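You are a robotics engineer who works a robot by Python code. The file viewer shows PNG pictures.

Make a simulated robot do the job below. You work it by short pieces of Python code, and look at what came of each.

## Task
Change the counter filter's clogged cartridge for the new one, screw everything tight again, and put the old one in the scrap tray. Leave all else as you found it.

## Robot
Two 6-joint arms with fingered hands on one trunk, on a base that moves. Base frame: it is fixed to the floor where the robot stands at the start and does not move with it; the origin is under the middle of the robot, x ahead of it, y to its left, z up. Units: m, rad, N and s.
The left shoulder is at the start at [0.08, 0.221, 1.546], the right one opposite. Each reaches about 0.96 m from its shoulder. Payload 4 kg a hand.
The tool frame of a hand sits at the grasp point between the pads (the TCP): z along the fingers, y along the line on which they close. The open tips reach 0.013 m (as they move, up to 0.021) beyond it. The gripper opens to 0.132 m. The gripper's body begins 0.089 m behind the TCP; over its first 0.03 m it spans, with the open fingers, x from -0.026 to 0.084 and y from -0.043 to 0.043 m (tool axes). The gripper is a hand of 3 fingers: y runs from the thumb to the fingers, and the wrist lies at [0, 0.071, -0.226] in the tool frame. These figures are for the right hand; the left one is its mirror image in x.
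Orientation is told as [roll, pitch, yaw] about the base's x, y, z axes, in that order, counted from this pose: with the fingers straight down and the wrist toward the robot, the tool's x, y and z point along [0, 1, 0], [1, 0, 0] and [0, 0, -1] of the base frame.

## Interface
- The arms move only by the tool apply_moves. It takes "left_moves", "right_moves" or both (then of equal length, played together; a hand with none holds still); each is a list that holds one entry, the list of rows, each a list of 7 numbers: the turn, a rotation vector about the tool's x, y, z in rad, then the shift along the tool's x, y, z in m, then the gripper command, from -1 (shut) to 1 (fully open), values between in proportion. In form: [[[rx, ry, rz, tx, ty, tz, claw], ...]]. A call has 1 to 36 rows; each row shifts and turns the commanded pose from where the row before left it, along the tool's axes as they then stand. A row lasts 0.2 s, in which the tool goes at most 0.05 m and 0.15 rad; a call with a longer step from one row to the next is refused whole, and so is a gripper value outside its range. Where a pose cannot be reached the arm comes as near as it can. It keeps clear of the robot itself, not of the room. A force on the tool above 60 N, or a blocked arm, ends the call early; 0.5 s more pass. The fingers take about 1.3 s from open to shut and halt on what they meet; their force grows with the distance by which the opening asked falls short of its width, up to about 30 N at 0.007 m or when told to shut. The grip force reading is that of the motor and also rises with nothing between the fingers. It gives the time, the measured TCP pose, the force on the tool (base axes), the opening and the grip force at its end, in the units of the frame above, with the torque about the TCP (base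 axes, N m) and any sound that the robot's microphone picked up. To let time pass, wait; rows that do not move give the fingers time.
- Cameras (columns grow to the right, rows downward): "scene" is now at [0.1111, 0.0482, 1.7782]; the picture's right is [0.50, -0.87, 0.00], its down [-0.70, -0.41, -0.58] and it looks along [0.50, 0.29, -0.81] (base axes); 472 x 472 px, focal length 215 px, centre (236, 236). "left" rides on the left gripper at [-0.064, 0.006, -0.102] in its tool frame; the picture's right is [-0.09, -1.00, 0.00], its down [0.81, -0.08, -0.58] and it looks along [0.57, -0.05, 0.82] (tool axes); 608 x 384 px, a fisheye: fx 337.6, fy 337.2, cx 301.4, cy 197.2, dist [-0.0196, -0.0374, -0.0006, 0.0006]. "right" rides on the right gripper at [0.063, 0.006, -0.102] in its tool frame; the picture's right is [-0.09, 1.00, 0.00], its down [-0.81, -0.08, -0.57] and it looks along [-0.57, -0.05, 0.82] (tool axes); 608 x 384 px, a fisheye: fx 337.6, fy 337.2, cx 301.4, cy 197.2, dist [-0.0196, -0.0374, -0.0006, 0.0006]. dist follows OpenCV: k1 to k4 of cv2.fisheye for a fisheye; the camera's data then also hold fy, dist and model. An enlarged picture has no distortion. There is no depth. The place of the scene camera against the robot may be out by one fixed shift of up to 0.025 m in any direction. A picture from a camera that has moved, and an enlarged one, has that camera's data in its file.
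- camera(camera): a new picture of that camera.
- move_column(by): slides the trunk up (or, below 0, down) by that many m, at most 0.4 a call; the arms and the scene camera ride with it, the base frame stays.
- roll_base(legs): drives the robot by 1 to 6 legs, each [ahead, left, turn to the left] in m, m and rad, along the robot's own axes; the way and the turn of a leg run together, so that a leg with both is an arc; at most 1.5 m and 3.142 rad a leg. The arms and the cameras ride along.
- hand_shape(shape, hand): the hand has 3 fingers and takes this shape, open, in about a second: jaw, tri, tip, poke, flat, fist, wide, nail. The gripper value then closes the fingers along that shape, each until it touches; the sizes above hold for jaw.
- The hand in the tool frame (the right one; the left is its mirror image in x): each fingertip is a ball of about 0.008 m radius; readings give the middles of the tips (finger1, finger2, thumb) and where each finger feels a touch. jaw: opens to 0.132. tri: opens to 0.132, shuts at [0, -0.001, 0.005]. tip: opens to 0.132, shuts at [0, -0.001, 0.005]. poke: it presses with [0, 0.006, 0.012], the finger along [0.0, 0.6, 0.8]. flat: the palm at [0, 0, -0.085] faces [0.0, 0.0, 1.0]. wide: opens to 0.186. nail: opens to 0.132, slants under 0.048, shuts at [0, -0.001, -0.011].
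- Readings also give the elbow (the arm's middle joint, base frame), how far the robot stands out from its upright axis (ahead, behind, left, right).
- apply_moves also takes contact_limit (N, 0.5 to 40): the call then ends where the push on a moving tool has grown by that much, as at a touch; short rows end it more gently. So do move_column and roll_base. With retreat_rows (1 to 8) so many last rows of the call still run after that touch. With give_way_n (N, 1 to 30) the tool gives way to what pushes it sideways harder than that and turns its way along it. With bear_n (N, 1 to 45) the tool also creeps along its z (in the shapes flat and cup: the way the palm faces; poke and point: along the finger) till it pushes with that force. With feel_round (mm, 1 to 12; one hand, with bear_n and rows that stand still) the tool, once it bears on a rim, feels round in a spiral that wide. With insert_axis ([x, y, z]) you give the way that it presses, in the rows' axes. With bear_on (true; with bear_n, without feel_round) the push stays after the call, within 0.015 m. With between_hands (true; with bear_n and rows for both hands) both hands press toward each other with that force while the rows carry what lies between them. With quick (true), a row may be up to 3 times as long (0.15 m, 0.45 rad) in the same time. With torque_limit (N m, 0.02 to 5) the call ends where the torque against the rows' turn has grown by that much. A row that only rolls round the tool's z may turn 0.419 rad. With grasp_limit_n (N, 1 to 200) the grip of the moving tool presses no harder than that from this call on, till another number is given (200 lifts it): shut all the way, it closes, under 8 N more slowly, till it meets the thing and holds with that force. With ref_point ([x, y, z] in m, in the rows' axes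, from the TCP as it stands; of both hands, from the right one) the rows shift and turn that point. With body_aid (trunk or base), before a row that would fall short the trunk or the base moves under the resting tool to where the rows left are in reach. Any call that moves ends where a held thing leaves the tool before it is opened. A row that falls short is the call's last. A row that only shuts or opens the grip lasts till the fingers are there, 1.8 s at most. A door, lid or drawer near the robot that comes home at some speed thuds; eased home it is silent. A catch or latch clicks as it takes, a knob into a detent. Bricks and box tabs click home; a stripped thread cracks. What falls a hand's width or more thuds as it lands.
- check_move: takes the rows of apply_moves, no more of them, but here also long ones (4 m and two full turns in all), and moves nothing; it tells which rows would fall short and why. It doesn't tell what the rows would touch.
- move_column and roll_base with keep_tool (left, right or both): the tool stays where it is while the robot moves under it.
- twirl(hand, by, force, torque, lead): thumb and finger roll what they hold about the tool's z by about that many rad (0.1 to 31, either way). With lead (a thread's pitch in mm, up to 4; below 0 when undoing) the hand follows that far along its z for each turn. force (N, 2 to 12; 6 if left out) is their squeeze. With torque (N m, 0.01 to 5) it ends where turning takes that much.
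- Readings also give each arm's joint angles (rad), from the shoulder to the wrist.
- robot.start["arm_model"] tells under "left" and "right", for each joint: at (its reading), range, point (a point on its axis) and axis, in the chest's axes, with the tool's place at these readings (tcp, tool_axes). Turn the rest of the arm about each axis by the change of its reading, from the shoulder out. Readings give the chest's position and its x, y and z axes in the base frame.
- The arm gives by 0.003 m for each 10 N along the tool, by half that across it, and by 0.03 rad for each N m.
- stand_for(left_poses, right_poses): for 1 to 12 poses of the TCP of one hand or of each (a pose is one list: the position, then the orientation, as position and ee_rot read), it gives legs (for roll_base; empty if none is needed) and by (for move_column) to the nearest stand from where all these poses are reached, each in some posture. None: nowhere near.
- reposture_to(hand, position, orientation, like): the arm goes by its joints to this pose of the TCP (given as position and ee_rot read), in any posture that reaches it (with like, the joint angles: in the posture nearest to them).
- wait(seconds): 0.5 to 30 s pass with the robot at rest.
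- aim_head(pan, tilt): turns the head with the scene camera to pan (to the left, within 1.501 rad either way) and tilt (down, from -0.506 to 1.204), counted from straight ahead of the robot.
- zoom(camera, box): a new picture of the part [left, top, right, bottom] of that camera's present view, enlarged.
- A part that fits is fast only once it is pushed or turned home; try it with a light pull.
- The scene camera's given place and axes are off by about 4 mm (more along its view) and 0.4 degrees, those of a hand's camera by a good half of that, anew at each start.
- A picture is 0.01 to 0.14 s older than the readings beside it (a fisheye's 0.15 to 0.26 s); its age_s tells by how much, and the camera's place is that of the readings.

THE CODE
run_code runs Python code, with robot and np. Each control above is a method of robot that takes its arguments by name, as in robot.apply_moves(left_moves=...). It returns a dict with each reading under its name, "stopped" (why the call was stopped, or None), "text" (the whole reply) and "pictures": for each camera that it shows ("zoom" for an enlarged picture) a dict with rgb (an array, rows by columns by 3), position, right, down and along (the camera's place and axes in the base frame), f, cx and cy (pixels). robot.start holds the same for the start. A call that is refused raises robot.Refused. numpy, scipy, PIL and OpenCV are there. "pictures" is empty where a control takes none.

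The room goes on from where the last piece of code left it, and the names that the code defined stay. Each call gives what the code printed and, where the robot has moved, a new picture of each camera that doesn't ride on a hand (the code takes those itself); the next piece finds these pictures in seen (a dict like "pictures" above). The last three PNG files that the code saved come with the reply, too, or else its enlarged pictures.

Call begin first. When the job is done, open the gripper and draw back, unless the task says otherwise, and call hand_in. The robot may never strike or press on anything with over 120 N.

Request:
begin()

```text
The code runs in /workdir/runs/start0.
clock: 0.0
left_position: [0.2838, 0.7306, 1.0126]
left_ee_rot: [-0.002, 0.003, -0.001]
left_force: [0.1, 0.6, 0.0]
left_wrist_torque: [-0.02, -0.03, -0.06]
left_width: 0.1321
left_finger_force: 0.1
left_shape: jaw
left_fingertips: [[-0.0125, 0.0745, 0.0045], [0.0122, 0.0744, 0.0049], [-0.0003, -0.075, 0.0036]]
left_joint angles: [1.08, 0.557, 0.0, 1.103, -0.654, -1.95, -1.237]
left_elbow: [0.1883, 0.4243, 1.2492]
right_position: [0.5629, 0.0706, 0.9871]
right_ee_rot: [-0.001, 0.001, -0.001]
right_force: [-1.1, -0.2, -0.4]
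right_wrist_torque: [0.01, 0.01, 0.0]
right_width: 0.132
right_finger_force: 0.1
right_shape: jaw
right_fingertips: [[0.0129, 0.0738, 0.0054], [-0.0125, 0.0744, 0.0049], [0.0006, -0.0744, 0.0042]]
right_joint angles: [-0.483, 0.782, 0.0, 0.623, 0.339, -2.019, 0.534]
right_elbow: [0.3399, -0.0853, 1.305]
trunk travel left (down, up): [-0.799, 0.041]
robot x, y, heading: [0.0009, 0.0005, -0.002]
stands out: [0.7, 0.29, 0.78, 0.314]
chest position: [0.0042, 0.0037, 1.5471]
chest axes: [[1.0, 0.0, -0.0026], [0.0, 1.0, -0.0022], [0.0026, 0.0022, 1.0]]
head pan, tilt: [0.524, 0.946]
at 0 s; pictures: scene
```

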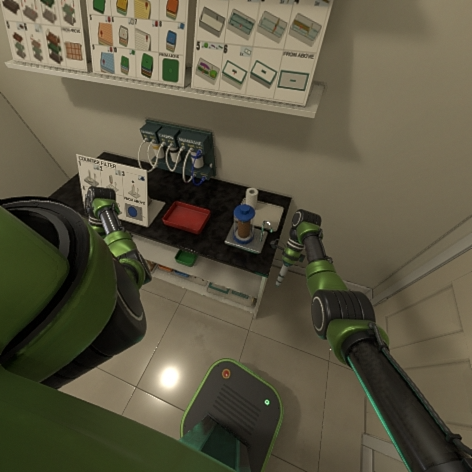

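```python
from PIL import Image
print(robot.start.keys())
print(robot.start['pictures']['scene'].keys())
def zm(cam, box, name):
    r = robot.zoom(camera=cam, box=box)
    p = r['pictures']['zoom']
    Image.fromarray(p['rgb']).save(name)
    return p
p1=zm('scene',[200,170,300,270],'a.png')
p2=zm('scene',[65,140,165,240],'b.png')
p3=zm('scene',[125,110,225,210],'c.png')
print(p1['rgb'].shape, {k:v for k,v in p1.items() if k!='rgb'})
print(robot.start['arm_model'])
```

```text
dict_keys(['stopped', 'text', 'clock', 'left_position', 'left_ee_rot', 'left_force', 'left_wrist_torque', 'left_width', 'left_finger_force', 'left_shape', 'left_fingertips', 'left_joint angles', 'left_elbow', 'right_position', 'right_ee_rot', 'right_force', 'right_wrist_torque', 'right_width', 'right_finger_force', 'right_shape', 'right_fingertips', 'right_joint angles', 'right_elbow', 'trunk travel left (down, up)', 'robot x, y, heading', 'stands out', 'chest position', 'chest axes', 'head pan, tilt', 'pictures', 'arm_model'])
dict_keys(['position', 'right', 'down', 'along', 'f', 'cx', 'cy', 'age_s', 'rgb'])
(472, 472, 3) {'position': array([0.1111, 0.0482, 1.7782]), 'right': array([ 5.005e-01, -8.657e-01,  6.000e-04]), 'down': array([-0.7033, -0.407 , -0.5828]), 'along': array([ 0.5048,  0.2913, -0.8126]), 'f': 1015.6, 'cx': 169.9, 'cy': 311.5, 'age_s': 0.037}
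{'left': {'at': [1.08001, 0.55676, 0.0, 1.1034, -0.65502, -1.94918, -1.23796], 'range': [[-1.8675, 1.8675], [-1.15192, 2.16421], [0.0, 0.0], [0.03491, 2.56563], [-2.86234, 2.86234], [-2.00713, 2.00713], [-3.00197, 3.00197]], 'point': [[0.0757, 0.2172, 0.1044], [0.076, 0.2174, 0.0008], [0.1042, 0.2701, -0.0945], [0.1853, 0.4213, -0.2967], [0.2384, 0.5205, -0.3244], [0.3475, 0.7247, -0.3029], [0.3027, 0.7249, -0.3567]], 'axis': [[-0.0026, -0.0022, 1.0], [0.882, -0.4713, 0.0013], [0.0, 0.0, 0.0], [0.882, -0.4713, 0.0013], [-0.4692, -0.8783, -0.0925], [0.7267, -0.3244, -0.6055], [0.6396, -0.0021, 0.7687]], 'slides': [False, False, False, False, False, False, False], 'tcp': [0.2777, 0.7254, -0.5288], 'tool_axes': [[-0.0006, 1.0, 0.0032], [1.0, 0.0006, 0.0041], [0.0041, 0.0032, -1.0]]}, 'right': {'at': [-0.48398, 0.78243, 0.0, 0.62361, 0.33859, -2.01987, 0.53442], 'range': [[-1.8675, 1.8675], [-1.15192, 2.16421], [0.0, 0.0], [0.03491, 2.56563], [-2.86234, 2.86234], [-2.00713, 2.00713], [-3.00197, 3.00197]], 'point': [[0.0757, -0.2245, 0.1035], [0.076, -0.2242, -0.0002], [0.1464, -0.1871, -0.0797], [0.3344, -0.0882, -0.2384], [0.4246, -0.0407, -0.2934], [0.6278, 0.0661, -0.3308], [0.583, 0.0663, -0.3846]], 'axis': [[0.0026, 0.0022, -1.0], [0.4653, -0.8851, -0.0007], [0.0, 0.0, 0.0], [0.4653, -0.8851, -0.0007], [0.8736, 0.4594, -0.1607], [0.3915, -0.8595, -0.3286], [-0.6397, 0.0024, -0.7686]], 'slides': [False, False, False, False, False, False, False], 'tcp': [0.558, 0.0669, -0.5567], 'tool_axes': [[-0.0001, 1.0, 0.0032], [1.0, 0.0001, 0.0041], [0.0041, 0.0032, -1.0]]}}
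at 0 s; pictures: a.png, b.png, c.png
```

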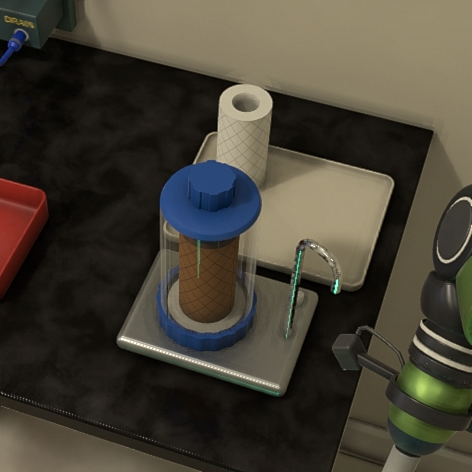

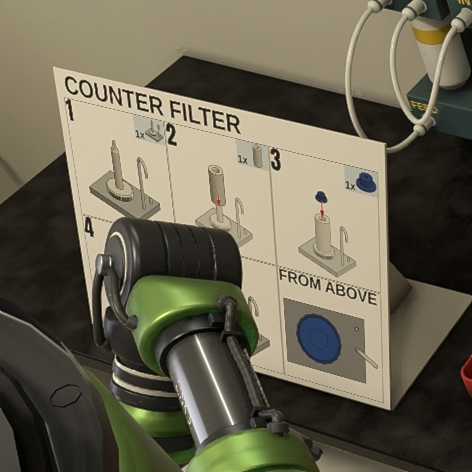

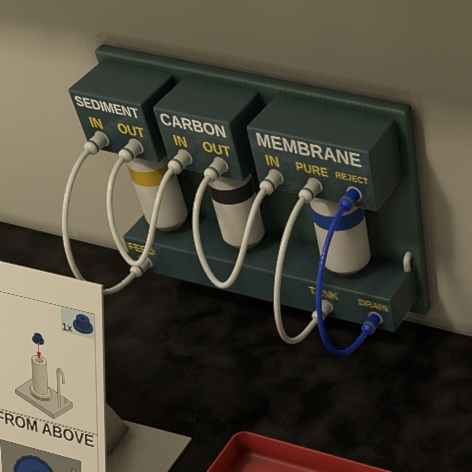

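```python
import cv2, time
from scipy.spatial.transform import Rotation as Rot
R0=np.array([[0,1,0],[1,0,0],[0,0,-1.]]).T
def rpy2R(e): return Rot.from_euler('xyz',e).as_matrix()@R0
def R2rpy(R): return Rot.from_matrix(R@R0.T).as_euler('xyz')
def cam(c,name=None):
    r=robot.camera(camera=c); p=r['pictures'][c]
    if name: Image.fromarray(p['rgb']).save(name)
    return p
pl=cam('left','l.png'); pr=cam('right','r.png')
print({k:v for k,v in pl.items() if k!='rgb'})
print({k:v for k,v in pr.items() if k!='rgb'})
p=zm('scene',[0,0,330,120],'c.png')
```

```text
{'position': array([0.2895, 0.6674, 1.1151]), 'right': array([-0.9957, -0.0927,  0.0015]), 'down': array([-0.0752,  0.8164,  0.5725]), 'along': array([-0.0543,  0.5699, -0.8199]), 'f': 337.6, 'cx': 301.4, 'cy': 197.2, 'fy': 337.2, 'dist': array([-0.0196, -0.0374, -0.0006,  0.0006]), 'model': 'fisheye', 'age_s': 0.243}
{'position': array([0.5695, 0.1347, 1.0873]), 'right': array([ 0.9958, -0.0915, -0.0019]), 'down': array([-0.0737, -0.8143,  0.5757]), 'along': array([-0.0543, -0.5732, -0.8177]), 'f': 337.6, 'cx': 301.4, 'cy': 197.2, 'fy': 337.2, 'dist': array([-0.0196, -0.0374, -0.0006,  0.0006]), 'model': 'fisheye', 'age_s': 0.245}
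at 0 s; pictures: l.png, r.png, c.png
```

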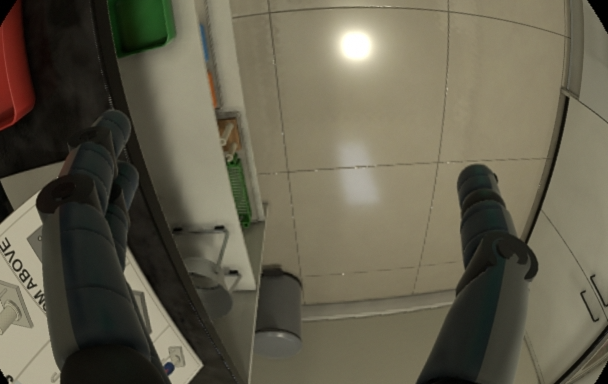

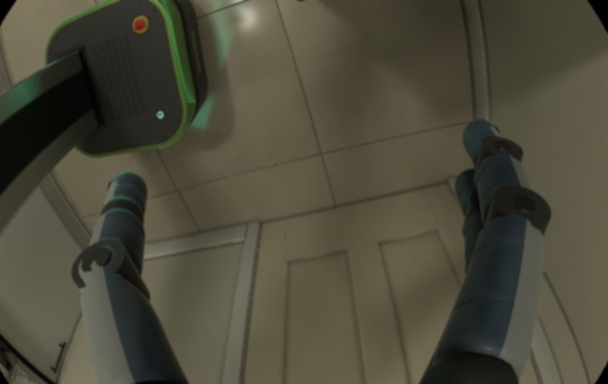

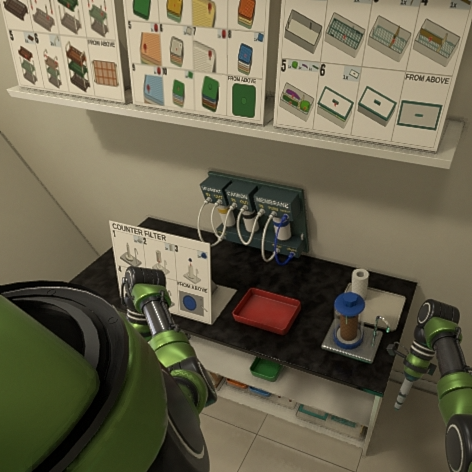

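```python
def ray(p,u,v):
    if p.get('model')=='fisheye':
        K=np.array([[p['f'],0,p['cx']],[0,p['fy'],p['cy']],[0,0,1]])
        x,y=cv2.fisheye.undistortPoints(np.array([[[u,v]]],float),K,np.array(p['dist'],float))[0,0]
    else:
        x=(u-p['cx'])/p['f']; y=(v-p['cy'])/p.get('fy',p['f'])
    d=x*np.array(p['right'])+y*np.array(p['down'])+np.array(p['along'])
    return np.array(p['position']),d/np.linalg.norm(d)
def onz(p,u,v,z):
    o,d=ray(p,u,v); return o+d*(z-o[2])/d[2]
def proj(p,X):
    X=np.atleast_2d(X)-np.array(p['position'])
    c=np.stack([X@p['right'],X@p['down'],X@p['along']],1)
    if p.get('model')=='fisheye':
        r=np.hypot(c[:,0],c[:,1]); th=np.arctan2(r,c[:,2]); k=p['dist']
        td=th*(1+k[0]*th**2+k[1]*th**4+k[2]*th**6+k[3]*th**8)
        return np.stack([p['f']*td*c[:,0]/r+p['cx'],p['fy']*td*c[:,1]/r+p['cy']],1)
    return np.stack([p['f']*c[:,0]/c[:,2]+p['cx'],p.get('fy',p['f'])*c[:,1]/c[:,2]+p['cy']],1)
def tri(*obs):
    A=np.zeros((3,3)); b=np.zeros(3); rs=[]
    for p,u,v in obs:
        o,d=ray(p,u,v); M=np.eye(3)-np.outer(d,d); A+=M; b+=M@o; rs.append((o,M))
    X=np.linalg.solve(A,b)
    return X,[float(np.linalg.norm(M@(X-o))) for o,M in rs]
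np.set_printoptions(precision=4,suppress=True)
s0=robot.start['pictures']['scene']
print('floor corner',onz(s0,254,318,0))
for z in (0.7,0.75,0.8,0.85,0.9):
    print(z,onz(p,382,397,z),onz(p,417,283,z),onz(p,150,217,z),onz(p1,205,320,z))
p4=zm('scene',[200,230,300,330],'a.png')
```

```text
floor corner [0.5901 0.1579 0.    ]
0.7 [0.6254 0.1506 0.7   ] [1.2649 0.2613 0.7   ] [0.9878 1.8533 0.7   ] [0.792  0.3885 0.7   ]
0.75 [0.6016 0.1458 0.75  ] [1.2114 0.2514 0.75  ] [0.9472 1.7696 0.75  ] [0.7604 0.3727 0.75  ]
0.8 [0.5777 0.1411 0.8   ] [1.1579 0.2415 0.8   ] [0.9065 1.6859 0.8   ] [0.7288 0.3569 0.8   ]
0.85 [0.5539 0.1363 0.85  ] [1.1044 0.2316 0.85  ] [0.8658 1.6022 0.85  ] [0.6972 0.3411 0.85  ]
0.9 [0.53   0.1316 0.9   ] [1.0509 0.2218 0.9   ] [0.8252 1.5185 0.9   ] [0.6657 0.3253 0.9   ]
at 0 s; pictures: a.png
```

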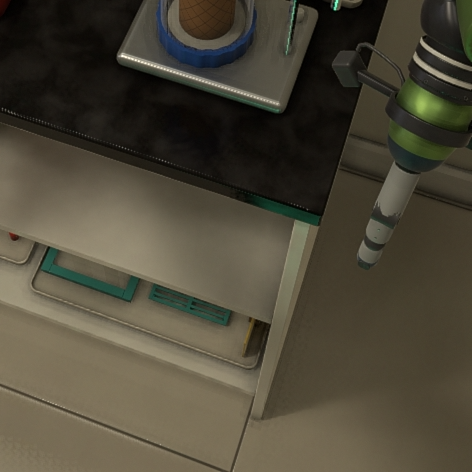

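```python
S={'r':robot.start}
def upd(r):
    S['r']=r; return r
def pose(h):
    r=S['r']; return np.array(r[h+'_position']), rpy2R(r[h+'_ee_rot'])
def mkrows(p0,Ra,p1,Rb,g,step=0.04,rstep=0.12,n=None):
    rv=Rot.from_matrix(Ra.T@Rb).as_rotvec()
    if n is None: n=max(1,int(np.ceil(np.linalg.norm(p1-p0)/step)),int(np.ceil(np.linalg.norm(rv)/rstep)))
    rows=[];R=Ra.copy(); dR=Rot.from_rotvec(rv/n).as_matrix()
    for i in range(n):
        t=R.T@((p1-p0)/n); rows.append([*map(float,rv/n),*map(float,t),float(g)]); R=R@dR
    return rows
G={'left':1.0,'right':1.0}
def brief(r,hs=('left','right')):
    for h in hs:
        print(h,'p',r[h+'_position'],'rot',r[h+'_ee_rot'],'F',r[h+'_force'],'T',r[h+'_wrist_torque'],'w',r[h+'_width'],'ff',r[h+'_finger_force'])
    if r.get('stopped'): print('STOPPED',r['stopped'])
    std=('clock','left_','right_','trunk travel','robot x','stands out','chest ','head pan')
    for l in r['text'].split('\n'):
        if not l.startswith(std) or 'touch' in l: print('  >',l)
def go(h,p=None,R=None,g=None,step=0.04,rstep=0.12,extra=0,quiet=False,**kw):
    p0,Ra=pose(h)
    p1=p0 if p is None else np.array(p,float); Rb=Ra if R is None else R
    if g is not None: G[h]=g
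    rows=mkrows(p0,Ra,p1,Rb,G[h],step,rstep)+[[0,0,0,0,0,0,float(G[h])]]*extra
    for i in range(0,len(rows),36):
        r=upd(robot.apply_moves(**{h+'_moves':[rows[i:i+36]]},**kw))
        if r['stopped']: break
    if not quiet: brief(r,(h,))
    return r
def chk(h,p,R):
    p0,Ra=pose(h)
    rows=mkrows(p0,Ra,np.array(p,float),R,G[h],0.1,0.3)
    r=robot.check_move(**{h+'_moves':[rows]}); print(r['text']); return r
chk('left',[0.3,0.45,1.05],rpy2R([0,0,0]))
r=go('left',[0.3,0.45,1.05])
print(r['text'])
p2=zm('scene',[70,145,160,235],'b.png')
```

```text
left hand would fall short: row 1, 2, 3 (row 1: joint 5 at its end (1 is at the shoulder); short by 0.064 m and 0.0 rad; no clear posture reaches the last pose from here; it does with the base 0.3 m ahead and 0.0 to the left; it does with the tool turned by [0.367, -0.367, 0.0] rad about the base axes; with body_aid the robot looks for a place from which the rows are in reach)
left fingertips at the last pose, as now bent (base frame): [[0.372, 0.436, 1.046], [0.372, 0.46, 1.046], [0.223, 0.448, 1.047]]
left p [0.2838, 0.6974, 1.0161] rot [-0.002, 0.003, -0.001] F [-0.2, 0.0, 0.8] T [0.01, 0.03, -0.04] w 0.1321 ff 0.0
  > left hand out of reach, approached as far as the arm can: row 1 (row 1: joint 5 at its end (1 is at the shoulder); short by 0.005 m and 0.0 rad)
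  > left joints allow a turn about the tool's z of: [1.745, 0.0]
clock: 1.5
left_position: [0.2838, 0.6974, 1.0161]
left_ee_rot: [-0.002, 0.003, -0.001]
left_force: [-0.2, 0.0, 0.8]
left_wrist_torque: [0.01, 0.03, -0.04]
left_width: 0.1321
left_finger_force: 0.0
left_shape: jaw
left_fingertips: [[-0.0125, 0.0745, 0.0045], [0.0122, 0.0744, 0.0049], [-0.0003, -0.075, 0.0036]]
left_joint angles: [1.052, 0.471, 0.0, 1.251, -0.667, -2.016, -1.257]
left_elbow: [0.1831, 0.3961, 1.2284]
left hand out of reach, approached as far as the arm can: row 1 (row 1: joint 5 at its end (1 is at the shoulder); short by 0.005 m and 0.0 rad)
right_position: [0.5628, 0.0706, 0.9869]
right_ee_rot: [-0.001, 0.001, -0.001]
right_force: [-0.1, 0.6, -0.2]
right_wrist_torque: [0.02, 0.01, 0.0]
right_width: 0.132
right_finger_force: 0.1
right_shape: jaw
right_fingertips: [[0.0129, 0.0738, 0.0054], [-0.0125, 0.0744, 0.0049], [0.0006, -0.0744, 0.0042]]
right_joint angles: [-0.485, 0.787, 0.0, 0.614, 0.339, -2.018, 0.534]
right_elbow: [0.3395, -0.0831, 1.3084]
left joints allow a turn about the tool's z of: [1.745, 0.0]
trunk travel left (down, up): [-0.799, 0.041]
robot x, y, heading: [0.0009, 0.0005, -0.002]
stands out: [0.7, 0.29, 0.75, 0.315]
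chest position: [0.0045, 0.0026, 1.5454]
chest axes: [[1.0, 0.0, -0.0026], [0.0, 1.0, -0.0018], [0.0026, 0.0018, 1.0]]
head pan, tilt: [0.524, 0.946]
at 1 s; pictures: scene, b.png
```

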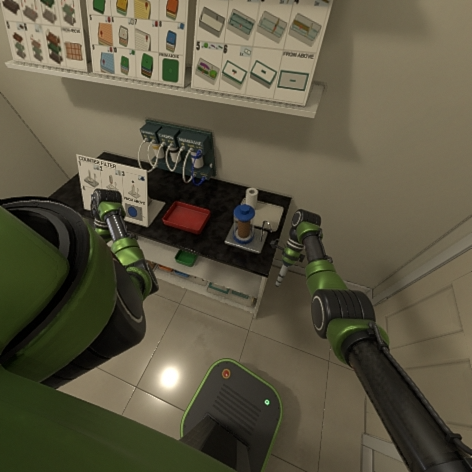

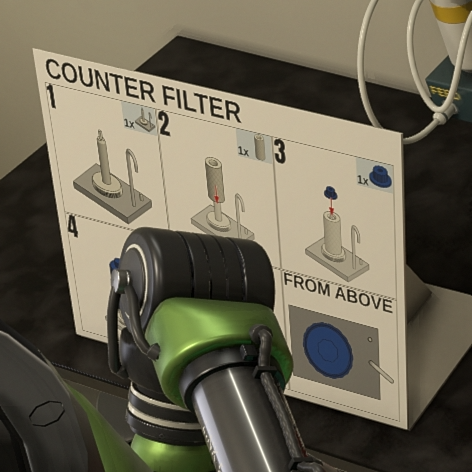

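```python
from scipy.optimize import least_squares
AM=robot.start['arm_model']
def fk(h,q,all=False):
    m=AM[h]; R=np.eye(3); t=np.zeros(3); pts=[]
    for i in range(7):
        a=np.array(m['axis'][i]); pt=np.array(m['point'][i])
        pts.append(R@pt+t)
        if np.linalg.norm(a)<0.5: continue
        Ri=Rot.from_rotvec(a/np.linalg.norm(a)*(q[i]-m['at'][i])).as_matrix()
        t=t+R@(pt-Ri@pt); R=R@Ri
    p=R@np.array(m['tcp'])+t; Rt=R@np.array(m['tool_axes']).T
    return (p,Rt,pts) if all else (p,Rt)
def chest():
    r=S['r']; return np.array(r['chest position']),np.array(r['chest axes']).T
for h in ('left','right'):
    c,C=chest(); p,R=fk(h,S['r'][h+'_joint angles']); print(c+C@p,R2rpy(C@R),S['r'][h+'_position'])
idx=[0,1,3,4,5,6]
def ik(h,p,R,q0=None,ch=None):
    c,C=ch if ch is not None else chest()
    pc=C.T@(np.array(p)-c); Rc=C.T@R
    rg=np.array(AM[h]['range'])[idx]
    q0=np.array(S['r'][h+'_joint angles'] if q0 is None else q0,float)
    def f(x):
        q=np.zeros(7); q[idx]=x; a,B=fk(h,q)
        return np.r_[a-pc,0.3*Rot.from_matrix(Rc.T@B).as_rotvec()]
    s=least_squares(f,np.clip(q0[idx],rg[:,0]+1e-3,rg[:,1]-1e-3),bounds=(rg[:,0],rg[:,1]),max_nfev=60)
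    q=np.zeros(7); q[idx]=s.x
    return q,float(np.linalg.norm(s.fun)),float(np.min(np.minimum(s.x-rg[:,0],rg[:,1]-s.x)))
ims=[]
for pan,tilt in [(1.4,0.7),(-0.9,0.7),(0.2,0.3)]:
    r=upd(robot.aim_head(pan=pan,tilt=tilt)); ims.append(r['pictures']['scene']['rgb'])
Image.fromarray(np.hstack(ims)).save('a.png')
r=upd(robot.aim_head(pan=0.524,tilt=0.946))
```

```text
[0.2813 0.696  1.0173] [0.0005 0.0002 0.0002] [0.2838, 0.6974, 1.0161]
[0.5606 0.0691 0.987 ] [0.0004 0.0015 0.0008] [0.5628, 0.0706, 0.9869]
Traceback (most recent call last):
  File "code5", line 32, in <module>
    r=upd(robot.aim_head(pan=pan,tilt=tilt)); ims.append(r['pictures']['scene']['rgb'])
                                                         ~~~~~~~~~~~~~^^^^^^^^^
KeyError: 'scene'
at 3 s; pictures: scene
```

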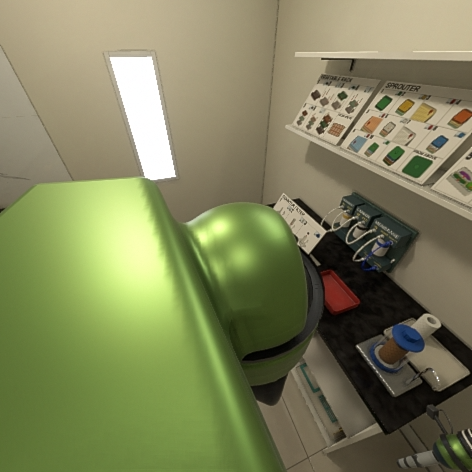

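```python
ims=[]
for pan,tilt in [(-0.9,0.7),(0.2,0.4)]:
    r=upd(robot.aim_head(pan=pan,tilt=tilt)); ims.append(cam('scene')['rgb'])
Image.fromarray(np.hstack(ims)).save('a.png')
r=upd(robot.aim_head(pan=0.524,tilt=0.946))
for P in ([0.15,0.8,1.0],[0.1,0.75,0.98],[0.3,0.5,0.9],[0.4,0.4,0.95],[0.45,0.45,1.0]):
    print(P,ik('left',P,rpy2R([0,0,0])),ik('left',P,rpy2R([0,-0.5,0])))
```

```text
[0.15, 0.8, 1.0] (array([ 1.3333,  0.6414,  0.    ,  0.9167, -0.683 , -1.7129, -1.3796]), 5.414346570079806e-10, 0.29423662729535605) (array([ 1.5304,  0.5775,  0.    ,  1.0448, -0.1983, -1.6295, -1.5415]), 1.5426602469117755e-12, 0.3371234361395359)
[0.1, 0.75, 0.98] (array([ 1.402 ,  0.4381,  0.    ,  1.195 , -0.6964, -1.7271, -1.4814]), 2.6949214218972584e-10, 0.28001900761494913) (array([ 1.6209,  0.4157,  0.    ,  1.2481, -0.1985, -1.6524, -1.6384]), 3.983622687798387e-12, 0.24658495100898925)
[0.3, 0.5, 0.9] (array([ 0.771 ,  0.0612,  0.    ,  1.4722, -0.518 , -2.0071, -0.8831]), 0.004865060159733233, 4.440892098500626e-16) (array([ 1.0155, -0.1359,  0.    ,  1.7094, -0.169 , -1.6776, -1.025 ]), 2.2149983764761763e-10, 0.32952680044021965)
[0.4, 0.4, 0.95] (array([ 0.4727,  0.0539,  0.    ,  1.5087, -0.3423, -2.0071, -0.5895]), 0.07334275837503923, 4.440892098500626e-16) (array([ 0.5811, -0.1456,  0.    ,  1.8642, -0.1137, -1.8832, -0.6072]), 3.6491637154982894e-09, 0.12395783962604234)
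[0.45, 0.45, 1.0] (array([ 0.5205,  0.2803,  0.    ,  1.3165, -0.3893, -2.0071, -0.6746]), 0.0916953394880884, 4.440892098500626e-16) (array([ 0.6177,  0.0504,  0.    ,  1.8003, -0.1258, -2.0071, -0.6624]), 0.00117400628791048, 2.301532298076836e-09)
at 9 s; pictures: scene, a.png
```

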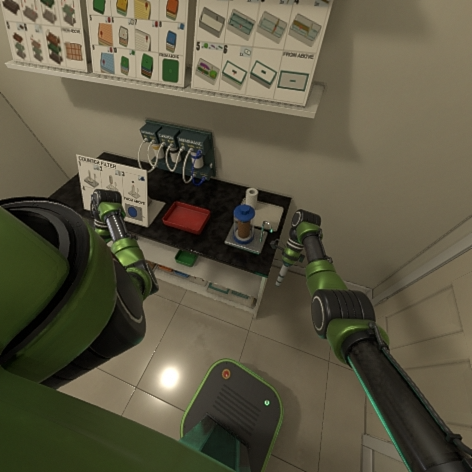

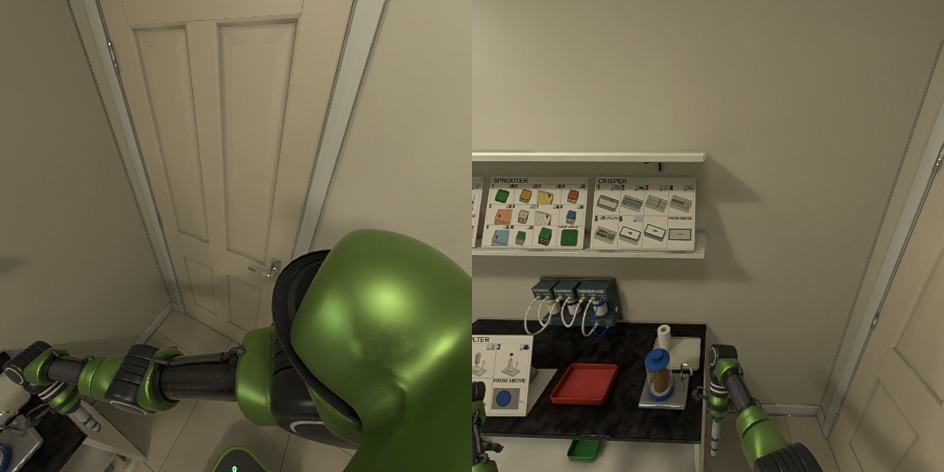

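```python
r=go('left',[0.08,0.76,1.0])
p2=zm('scene',[72,148,157,233],'b.png')
p3=zm('scene',[78,180,128,230],'c.png')
```

```text
left p [0.08, 0.7598, 1.0034] rot [-0.004, 0.001, -0.001] F [1.1, 0.1, 0.4] T [-0.01, -0.02, 0.0] w 0.1321 ff 0.0
  > left joints allow a turn about the tool's z of: [1.396, -0.524]
at 10 s; pictures: scene, b.png, c.png
```

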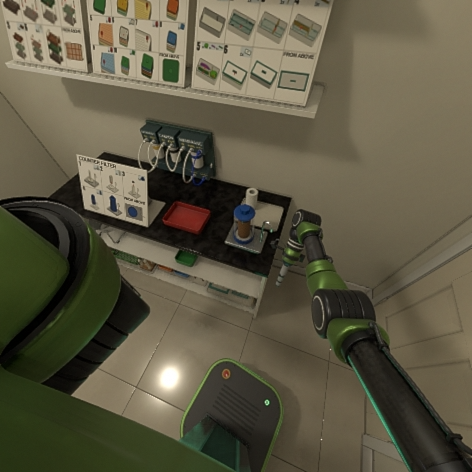

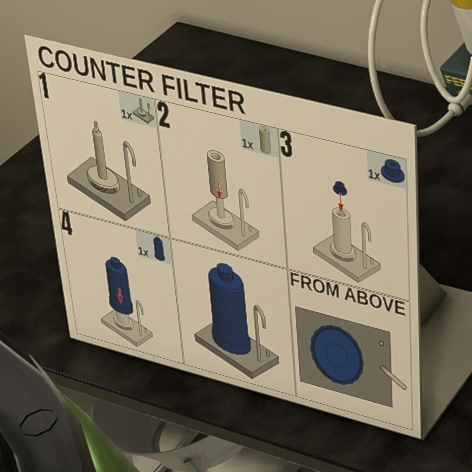

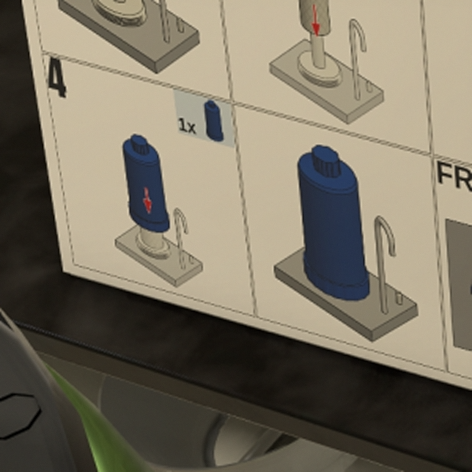

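```python
def ikbest(h,p,R,ch=None,seeds=None):
    best=None
    if seeds is None: seeds=[[0,0.5,0,1.2,0,-1.5,a] for a in (-2.4,-0.8,0.8,2.4)]
    out=[]
    for s in seeds:
        q,e,m=ik(h,p,R,s,ch)
        if e<1e-3 and (best is None or m>best[2]): best=(q,e,m)
    return best
ch=(np.array([0,0,1.58]),np.eye(3))
t0=time.time()
yaws=np.arange(-180,180,30)
print(yaws)
for z in (0.9,1.02,1.2):
  for x in (0.45,0.55,0.65):
    for y in (-0.2,0.0):
        s=''
        for yw in yaws:
            b=ikbest('right',[x,y,z],rpy2R([0,0,np.radians(yw)]),ch,seeds=[[0,0.5,0,1.2,0,-1.5,float(np.clip(-np.radians(yw),-2.9,2.9))],[0,0.5,0,1.2,0,-1.5,float(np.clip(np.radians(yw),-2.9,2.9))]])
            s+='  -- ' if b is None else ' %4.2f'%b[2]
        print(z,x,y,s)
print(time.time()-t0)
```

```text
[-180 -150 -120  -90  -60  -30    0   30   60   90  120  150]
0.9 0.45 -0.2   --  0.61 0.79 0.45 0.17  --   --   --  0.12 0.38 0.70 0.77
0.9 0.45 0.0  0.70  --  0.66 0.79 0.47 0.22 0.06 0.01 0.05 0.20 0.45 0.77
0.9 0.55 -0.2   --  0.61 0.84 0.53 0.30 0.17 0.14 0.16 0.26 0.48 0.78 0.74
0.9 0.55 0.0  0.59 0.01 0.81 0.83 0.57  --   --   --   --  0.29 0.64 0.92
0.9 0.65 -0.2   --  0.70 0.59  --   --   --   --   --   --   --  0.53 0.79
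0.9 0.65 0.0  0.45 0.20  --   --   --   --   --   --   --   --   --   -- 
1.02 0.45 -0.2   --  0.45 0.51 0.18  --   --   --   --   --  0.10 0.43 0.59
1.02 0.45 0.0  0.52  --  0.48 0.51 0.19  --   --   --   --   --  0.17 0.49
1.02 0.55 -0.2   --  0.45 0.55 0.25  --   --   --   --   --  0.19 0.50 0.55
1.02 0.55 0.0  0.41  --  0.60 0.53 0.23  --   --   --   --  0.06 0.32 0.62
1.02 0.65 -0.2   --  0.48 0.66 0.39 0.17 0.10  --  0.12 0.14 0.35 0.62 0.57
1.02 0.65 0.0  0.37 0.07 0.73 0.64 0.45  --   --   --   --   --  0.54 0.80
1.2 0.45 -0.2   --  0.22 0.07  --   --   --   --   --   --   --  0.01 0.23
1.2 0.45 0.0  0.28  --  0.29 0.10  --   --   --   --   --   --   --  0.08
1.2 0.55 -0.2   --  0.27 0.15  --   --   --   --   --   --   --  0.11 0.31
1.2 0.55 0.0  0.25  --  0.36 0.15  --   --   --   --   --   --   --  0.22
1.2 0.65 -0.2   --  0.31 0.28 0.03  --   --   --   --   --   --  0.24 0.38
1.2 0.65 0.0  0.22 0.01 0.48 0.26 0.01  --   --   --   --   --  0.16 0.39
21.12918782234192
at 10 s; pictures: none, as the robot has not moved
```

```python
sA=cam('scene'); zA=zm('scene',[210,175,290,255],'a.png')
b=ikbest('right',[0.45,-0.25,1.1],rpy2R([0,0,np.radians(135)]))
print(b)
for yw in (60,90,120,150,180,-150,-120,-90,-60):
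    print(yw,ikbest('right',[0.55,-0.05,1.0],rpy2R([0,0,np.radians(yw)])))
```

```text
(array([-0.0672, -0.0598,  0.    ,  2.2125, -0.5065, -1.6391, -2.4597]), 6.600502829564986e-11, 0.353095617165216)
60 None
90 (array([-0.475 ,  0.4149,  0.    ,  1.2883, -0.6705, -1.9745, -1.2819]), 6.83619600504125e-07, 0.03262129531451241)
120 (array([-0.4907,  0.3113,  0.    ,  1.4426, -0.7034, -1.6902, -1.7145]), 1.3897828020394414e-08, 0.316951523396821)
150 (array([-0.4676,  0.2155,  0.    ,  1.576 , -0.5776, -1.3945, -2.1641]), 8.910354166071933e-12, 0.6126444439496224)
180 (array([-0.4049,  0.1526,  0.    ,  1.6585, -0.2784, -1.1689, -2.7129]), 6.694885921421023e-08, 0.2891091244904507)
-150 (array([-0.321 ,  0.1427,  0.    ,  1.671 ,  0.1438, -1.1302,  2.924 ]), 1.0977757312621024e-08, 0.07795992866674828)
-120 (array([-0.2481,  0.1894,  0.    ,  1.6107,  0.498 , -1.3057,  2.3333]), 7.368273880261016e-11, 0.6686207717980759)
-90 (array([-0.211 ,  0.2769,  0.    ,  1.4915,  0.6801, -1.5897,  1.8588]), 1.0102120884422948e-14, 0.41744821282654776)
-60 (array([-0.2145,  0.3807,  0.    ,  1.3404,  0.6997, -1.8843,  1.4298]), 1.1343759631899052e-07, 0.12281290763546138)
at 10 s; pictures: a.png
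```

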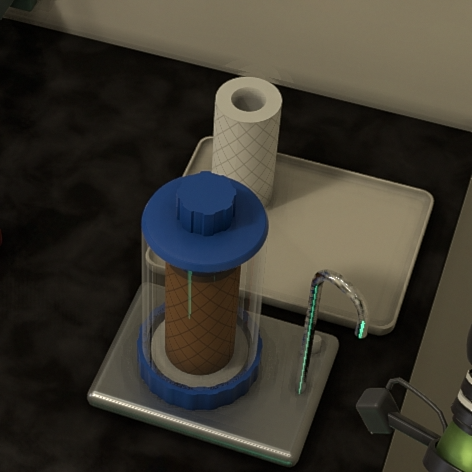

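```python
def repo(h,p,R,like=None):
    kw={} if like is None else {'like':[float(a) for a in like]}
    r=upd(robot.reposture_to(hand=h,position=[float(a) for a in p],orientation=[float(a) for a in R2rpy(R)],**kw)); brief(r,(h,)); print(r[h+'_joint angles']); return r
def Y(d): return rpy2R([0,0,np.radians(d)])
r=go('right',[0.60,-0.12,1.0])
b=ikbest('right',[0.45,-0.28,1.12],Y(145)); print(b)
r=repo('right',[0.45,-0.28,1.12],Y(145),b[0])
print(r['stands out'])
```

```text
right p [0.5647, 0.0686, 0.9853] rot [-0.001, 0.003, -0.001] F [-0.8, -0.6, -0.5] T [0.01, 0.0, 0.0] w 0.132 ff 0.0
  > right hand out of reach, approached as far as the arm can: row 1 (row 1: joint 5 at its end (1 is at the shoulder); short by 0.036 m and 0.0 rad)
  > right joints allow a turn about the tool's z of: [2.443, -3.491]
(array([ 0.0563, -0.0528,  0.    ,  2.272 , -0.3455, -1.5981, -2.7084]), 2.3774538728166552e-08, 0.29353465597482975)
right p [0.4492, -0.2785, 1.12] rot [-0.002, -0.002, 2.532] F [-0.2, 0.2, -0.1] T [0.03, 0.01, 0.0] w 0.132 ff 0.0
[0.068, -0.058, 0.0, 2.278, -0.335, -1.595, -2.716]
[0.526, 0.29, 0.799, 0.355]
at 16 s; pictures: scene
```

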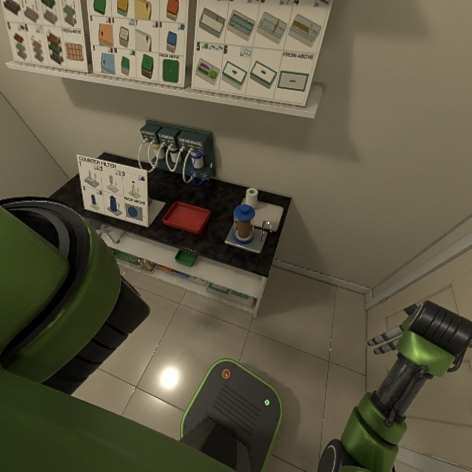

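```python
b=ikbest('left',[0.33,0.48,1.12],Y(-120)); print(b)
r=repo('left',[0.33,0.48,1.12],Y(-120),b[0])
sB=cam('scene'); zB=zm('scene',[210,175,290,255],'a.png')
r=upd(robot.roll_base(legs=[[0,0,0.173],[0.15,0.28,0]])); brief(r); print(r['robot x, y, heading'],r['stands out'])
r=upd(robot.aim_head(pan=0.0,tilt=0.9))
```

```text
(array([ 0.74  , -0.1122,  0.    ,  2.3237, -0.196 , -1.5394, -2.8973]), 6.665082003522328e-08, 0.10469656731451682)
left p [0.3295, 0.4794, 1.1198] rot [-0.003, 0.001, -2.097] F [-0.8, -0.4, -0.2] T [-0.01, 0.01, -0.05] w 0.1321 ff 0.0
[0.745, -0.112, 0.0, 2.334, -0.194, -1.546, -2.906]
left p [0.3381, 0.8262, 1.1211] rot [-0.004, 0.001, -1.922] F [-0.6, 0.5, -0.7] T [-0.03, -0.01, -0.01] w 0.1321 ff 0.0
right p [0.5889, 0.0982, 1.1204] rot [-0.006, -0.003, 2.707] F [-0.3, -0.3, -0.3] T [-0.01, -0.01, 0.03] w 0.132 ff 0.0
[0.0968, 0.3013, 0.171] [0.524, 0.29, 0.557, 0.359]
at 24 s; pictures: scene, a.png
```

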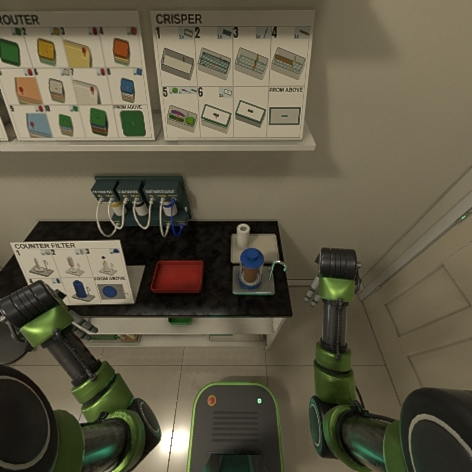

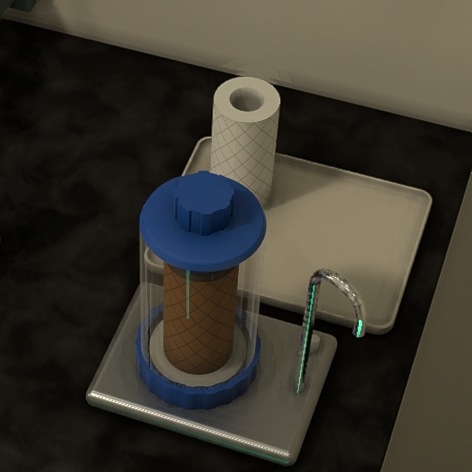

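```python
sC=cam('scene')
zC=zm('scene',[215,218,295,298],'a.png')
zC2=zm('scene',[135,245,225,335],'b.png')
print({k:v for k,v in zC.items() if k!='rgb'})
```

```text
{'position': array([0.2204, 0.3212, 1.7826]), 'right': array([ 0.1731, -0.9849,  0.0002]), 'down': array([-0.7717, -0.1358, -0.6213]), 'along': array([ 0.6119,  0.1074, -0.7836]), 'f': 1269.4, 'cx': 123.9, 'cy': 106.2, 'age_s': 0.04}
at 24 s; pictures: a.png, b.png
```

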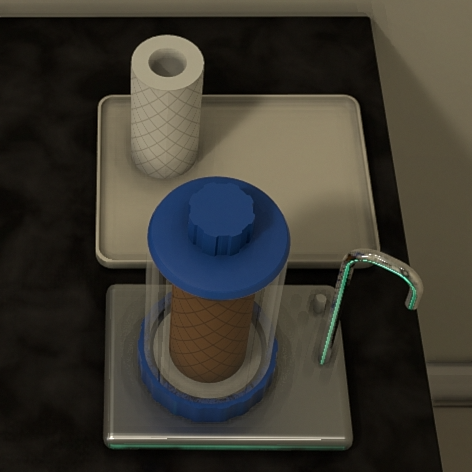

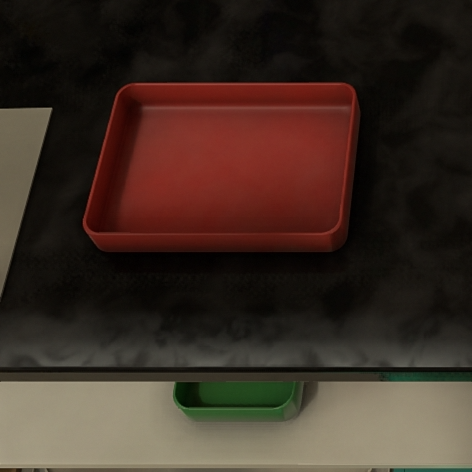

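```python
print('knob top',tri((zB,204,192),(zC,221,208)))
print('new top',tri((zB,246,98),(zC,168,62)))
print('spout foot',tri((zB,300,393),(zC,323,363)))
print('spout tip',tri((zB,360,335),(zC,412,308)))
print('plate FL',tri((zB,89,395),(zC,106,437)))
print('plate FR',tri((zB,291,456),(zC,350,439)))
print('white BL',tri((zB,201,138),(zC,101,98)))
print('white BR',tri((zB,429,193),(zC,356,97)))
print('counter FR',tri((sB,268,277),(sC,292,315)))
print('counter BR',tri((sB,293,197),(zC,370,16)))
```

```text
knob top (array([0.6905, 0.3386, 1.0883]), [0.0007032893247051601, 0.0007032893247053877])
new top (array([0.8899, 0.4017, 0.9929]), [0.0010440166835214552, 0.0010440166835215944])
spout foot (array([0.7066, 0.2458, 0.8705]), [0.001702000304013555, 0.0017020003040134819])
spout tip (array([0.6864, 0.1995, 1.0079]), [0.0018006250080556435, 0.001800625008055765])
plate FL (array([0.6169, 0.4042, 0.8664]), [0.000778781662257244, 0.0007787816622571324])
plate FR (array([0.6413, 0.2221, 0.8797]), [0.000685287475946339, 0.0006852874759462606])
white BL (array([0.9364, 0.4683, 0.873 ]), [4.9152203530521795e-05, 4.91522035305764e-05])
white BR (array([0.9709, 0.2382, 0.8828]), [0.0005820559851403461, 0.0005820559851405095])
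counter FR (array([0.5718, 0.1341, 0.8266]), [0.0017170352201389023, 0.0017170352201388956])
counter BR (array([1.1089, 0.2262, 0.8515]), [0.005065162854651249, 0.0050651628546511136])
at 24 s; pictures: none, as the robot has not moved
```

```python
r=upd(robot.move_column(by=0.035)); print(r['trunk travel left (down, up)'],r['chest position'])
TH=0.171
def YR(d): return rpy2R([0,0,np.radians(d)+TH])
U=np.array([np.cos(TH),np.sin(TH),0]); V=np.array([-np.sin(TH),np.cos(TH),0]); Z=np.array([0,0,1.])
F=np.array([0.6905,0.3386,0])
for z in (1.06,1.15,1.25,1.3):
    print(z,[(yw,(lambda b: None if b is None else round(b[2],2))(ikbest('right',F+Z*z,YR(yw),seeds=[[0,0.3,0,1.5,0,-1.5,-2.2]]))) for yw in (80,90,100,120,140,160,180,190,200)])
```

```text
[-0.834, 0.006] [0.1011, 0.2997, 1.5795]
1.06 [(80, None), (90, 0.05), (100, 0.14), (120, 0.33), (140, 0.52), (160, 0.6), (180, 0.22), (190, 0.02), (200, None)]
1.15 [(80, None), (90, None), (100, None), (120, 0.15), (140, 0.32), (160, 0.47), (180, 0.16), (190, None), (200, None)]
1.25 [(80, None), (90, None), (100, None), (120, None), (140, 0.13), (160, 0.24), (180, 0.11), (190, None), (200, None)]
1.3 [(80, None), (90, None), (100, None), (120, None), (140, 0.04), (160, 0.14), (180, 0.08), (190, None), (200, None)]
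at 25 s; pictures: scene
```

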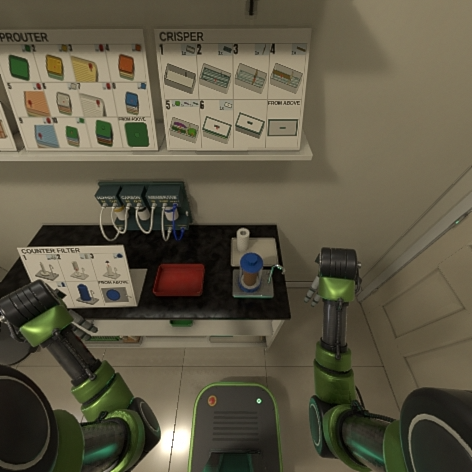

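```python
def shot(h,name=None):
    upd(robot.wait(seconds=0.5)); return cam(h,name)
r=go('right',F+Z*1.17-U*0.08-V*0.08,YR(150)); h1=shot('right','a.png')
r=go('right',F+Z*1.17,YR(150)); h2=shot('right','b.png')
r=go('right',F+Z*1.17-U*0.06+V*0.06,YR(140)); h3=shot('right','c.png')
```

```text
right p [0.6243, 0.2473, 1.1677] rot [0.001, 0.002, 2.792] F [0.5, -0.8, 0.7] T [0.0, -0.01, -0.02] w 0.132 ff 0.0
  > right joints allow a turn about the tool's z of: [0.524, -0.524]
right p [0.6893, 0.3381, 1.1715] rot [0.001, 0.0, 2.791] F [-0.8, 0.3, -0.7] T [0.04, 0.04, 0.01] w 0.132 ff 0.0
  > right joints allow a turn about the tool's z of: [0.698, -0.698]
right p [0.6208, 0.3877, 1.1689] rot [-0.001, 0.004, 2.616] F [-0.1, -0.2, -0.4] T [0.02, 0.03, -0.02] w 0.132 ff 0.1
  > right joints allow a turn about the tool's z of: [0.175, -0.873]
at 30 s; pictures: scene, a.png, b.png, c.png
```

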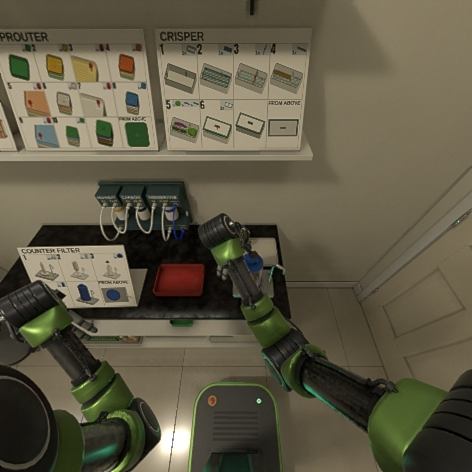

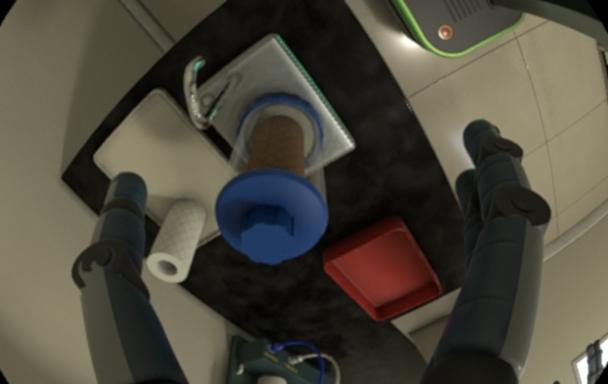

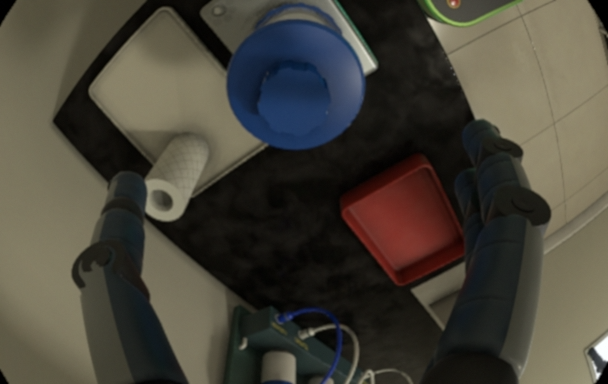

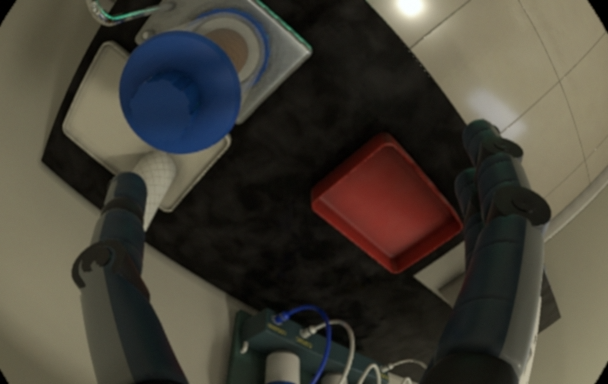

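```python
def fitcirc(obs,x0,fixz=None,fixr=None):
    rays=[]
    for p,pts in obs:
        for u,v in pts: rays.append(ray(p,u,v))
    O=np.array([a for a,b in rays]); D=np.array([b for a,b in rays])
    def f(x):
        z=x[2] if fixz is None else fixz; rr=x[3] if fixr is None else fixr
        P=O+D*((z-O[:,2])/D[:,2])[:,None]
        return np.hypot(P[:,0]-x[0],P[:,1]-x[1])-rr
    s=least_squares(f,x0,loss='soft_l1',f_scale=0.0005)
    return s.x,np.median(np.abs(f(s.x)))
def circ(c,r,n=90):
    a=np.linspace(0,2*np.pi,n); return np.c_[c[0]+r*np.cos(a),c[1]+r*np.sin(a),np.full(n,c[2])]
def view(p,box=None,k=3,curves=(),gain=1.0):
    im=np.clip(p['rgb'].astype(float)*gain,0,255).astype(np.uint8)
    if box is None: box=[0,0,im.shape[1],im.shape[0]]
    im=cv2.resize(im[box[1]:box[3],box[0]:box[2]],None,fx=k,fy=k,interpolation=cv2.INTER_CUBIC).copy()
    for cu in curves:
        for u,v in proj(p,cu):
            cv2.circle(im,(int(round((u-box[0]+0.5)*k-0.5)),int(round((v-box[1]+0.5)*k-0.5))),1,(255,255,0),-1)
    return im
def sv(name,*ims):
    H=max(i.shape[0] for i in ims)
    Image.fromarray(np.hstack([np.pad(i,((0,H-i.shape[0]),(0,0),(0,0))) for i in ims])).save(name)
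def bluemask(p):
    a=p['rgb'].astype(float); return ((a[...,2]-a[...,0])>0.3*a[...,2]+6)&(a[...,2]>35)
def contour(m,seed):
    m=cv2.morphologyEx(m.astype(np.uint8),cv2.MORPH_OPEN,np.ones((3,3),np.uint8))
    cs,_=cv2.findContours(m,cv2.RETR_EXTERNAL,cv2.CHAIN_APPROX_NONE)
    for c in cs:
        if cv2.pointPolygonTest(c,tuple(map(float,seed)),False)>=0: return c[:,0,:].astype(float)
c1=contour(bluemask(h1),(270,200)); c2=contour(bluemask(h2),(295,100)); c3=contour(bluemask(h3),(180,90))
c1=c1[(c1[:,1]>172)&(c1[:,1]<250)]; c2=c2[c2[:,1]>30]; c3=c3[c3[:,1]>40]
x,e=fitcirc([(h1,c1[::3]),(h2,c2[::3]),(h3,c3[::3])],[0.69,0.34,1.06,0.045]); print(x,e)
lid=x
cv=[circ(x[:3],x[3],50),circ([x[0],x[1],1.085],0.021,24)]
sv('a.png',view(h1,[190,20,370,280],3,cv,1.4),view(h2,[200,0,380,180],3,cv,1.4),view(h3,[100,0,320,180],3,cv,1.4))
sv('b.png',view(zB,None,2,cv),view(zC,None,2,cv))
```

```text
[0.6954 0.3374 1.0491 0.0469] 0.00059811513093622
at 30 s; pictures: a.png, b.png
```

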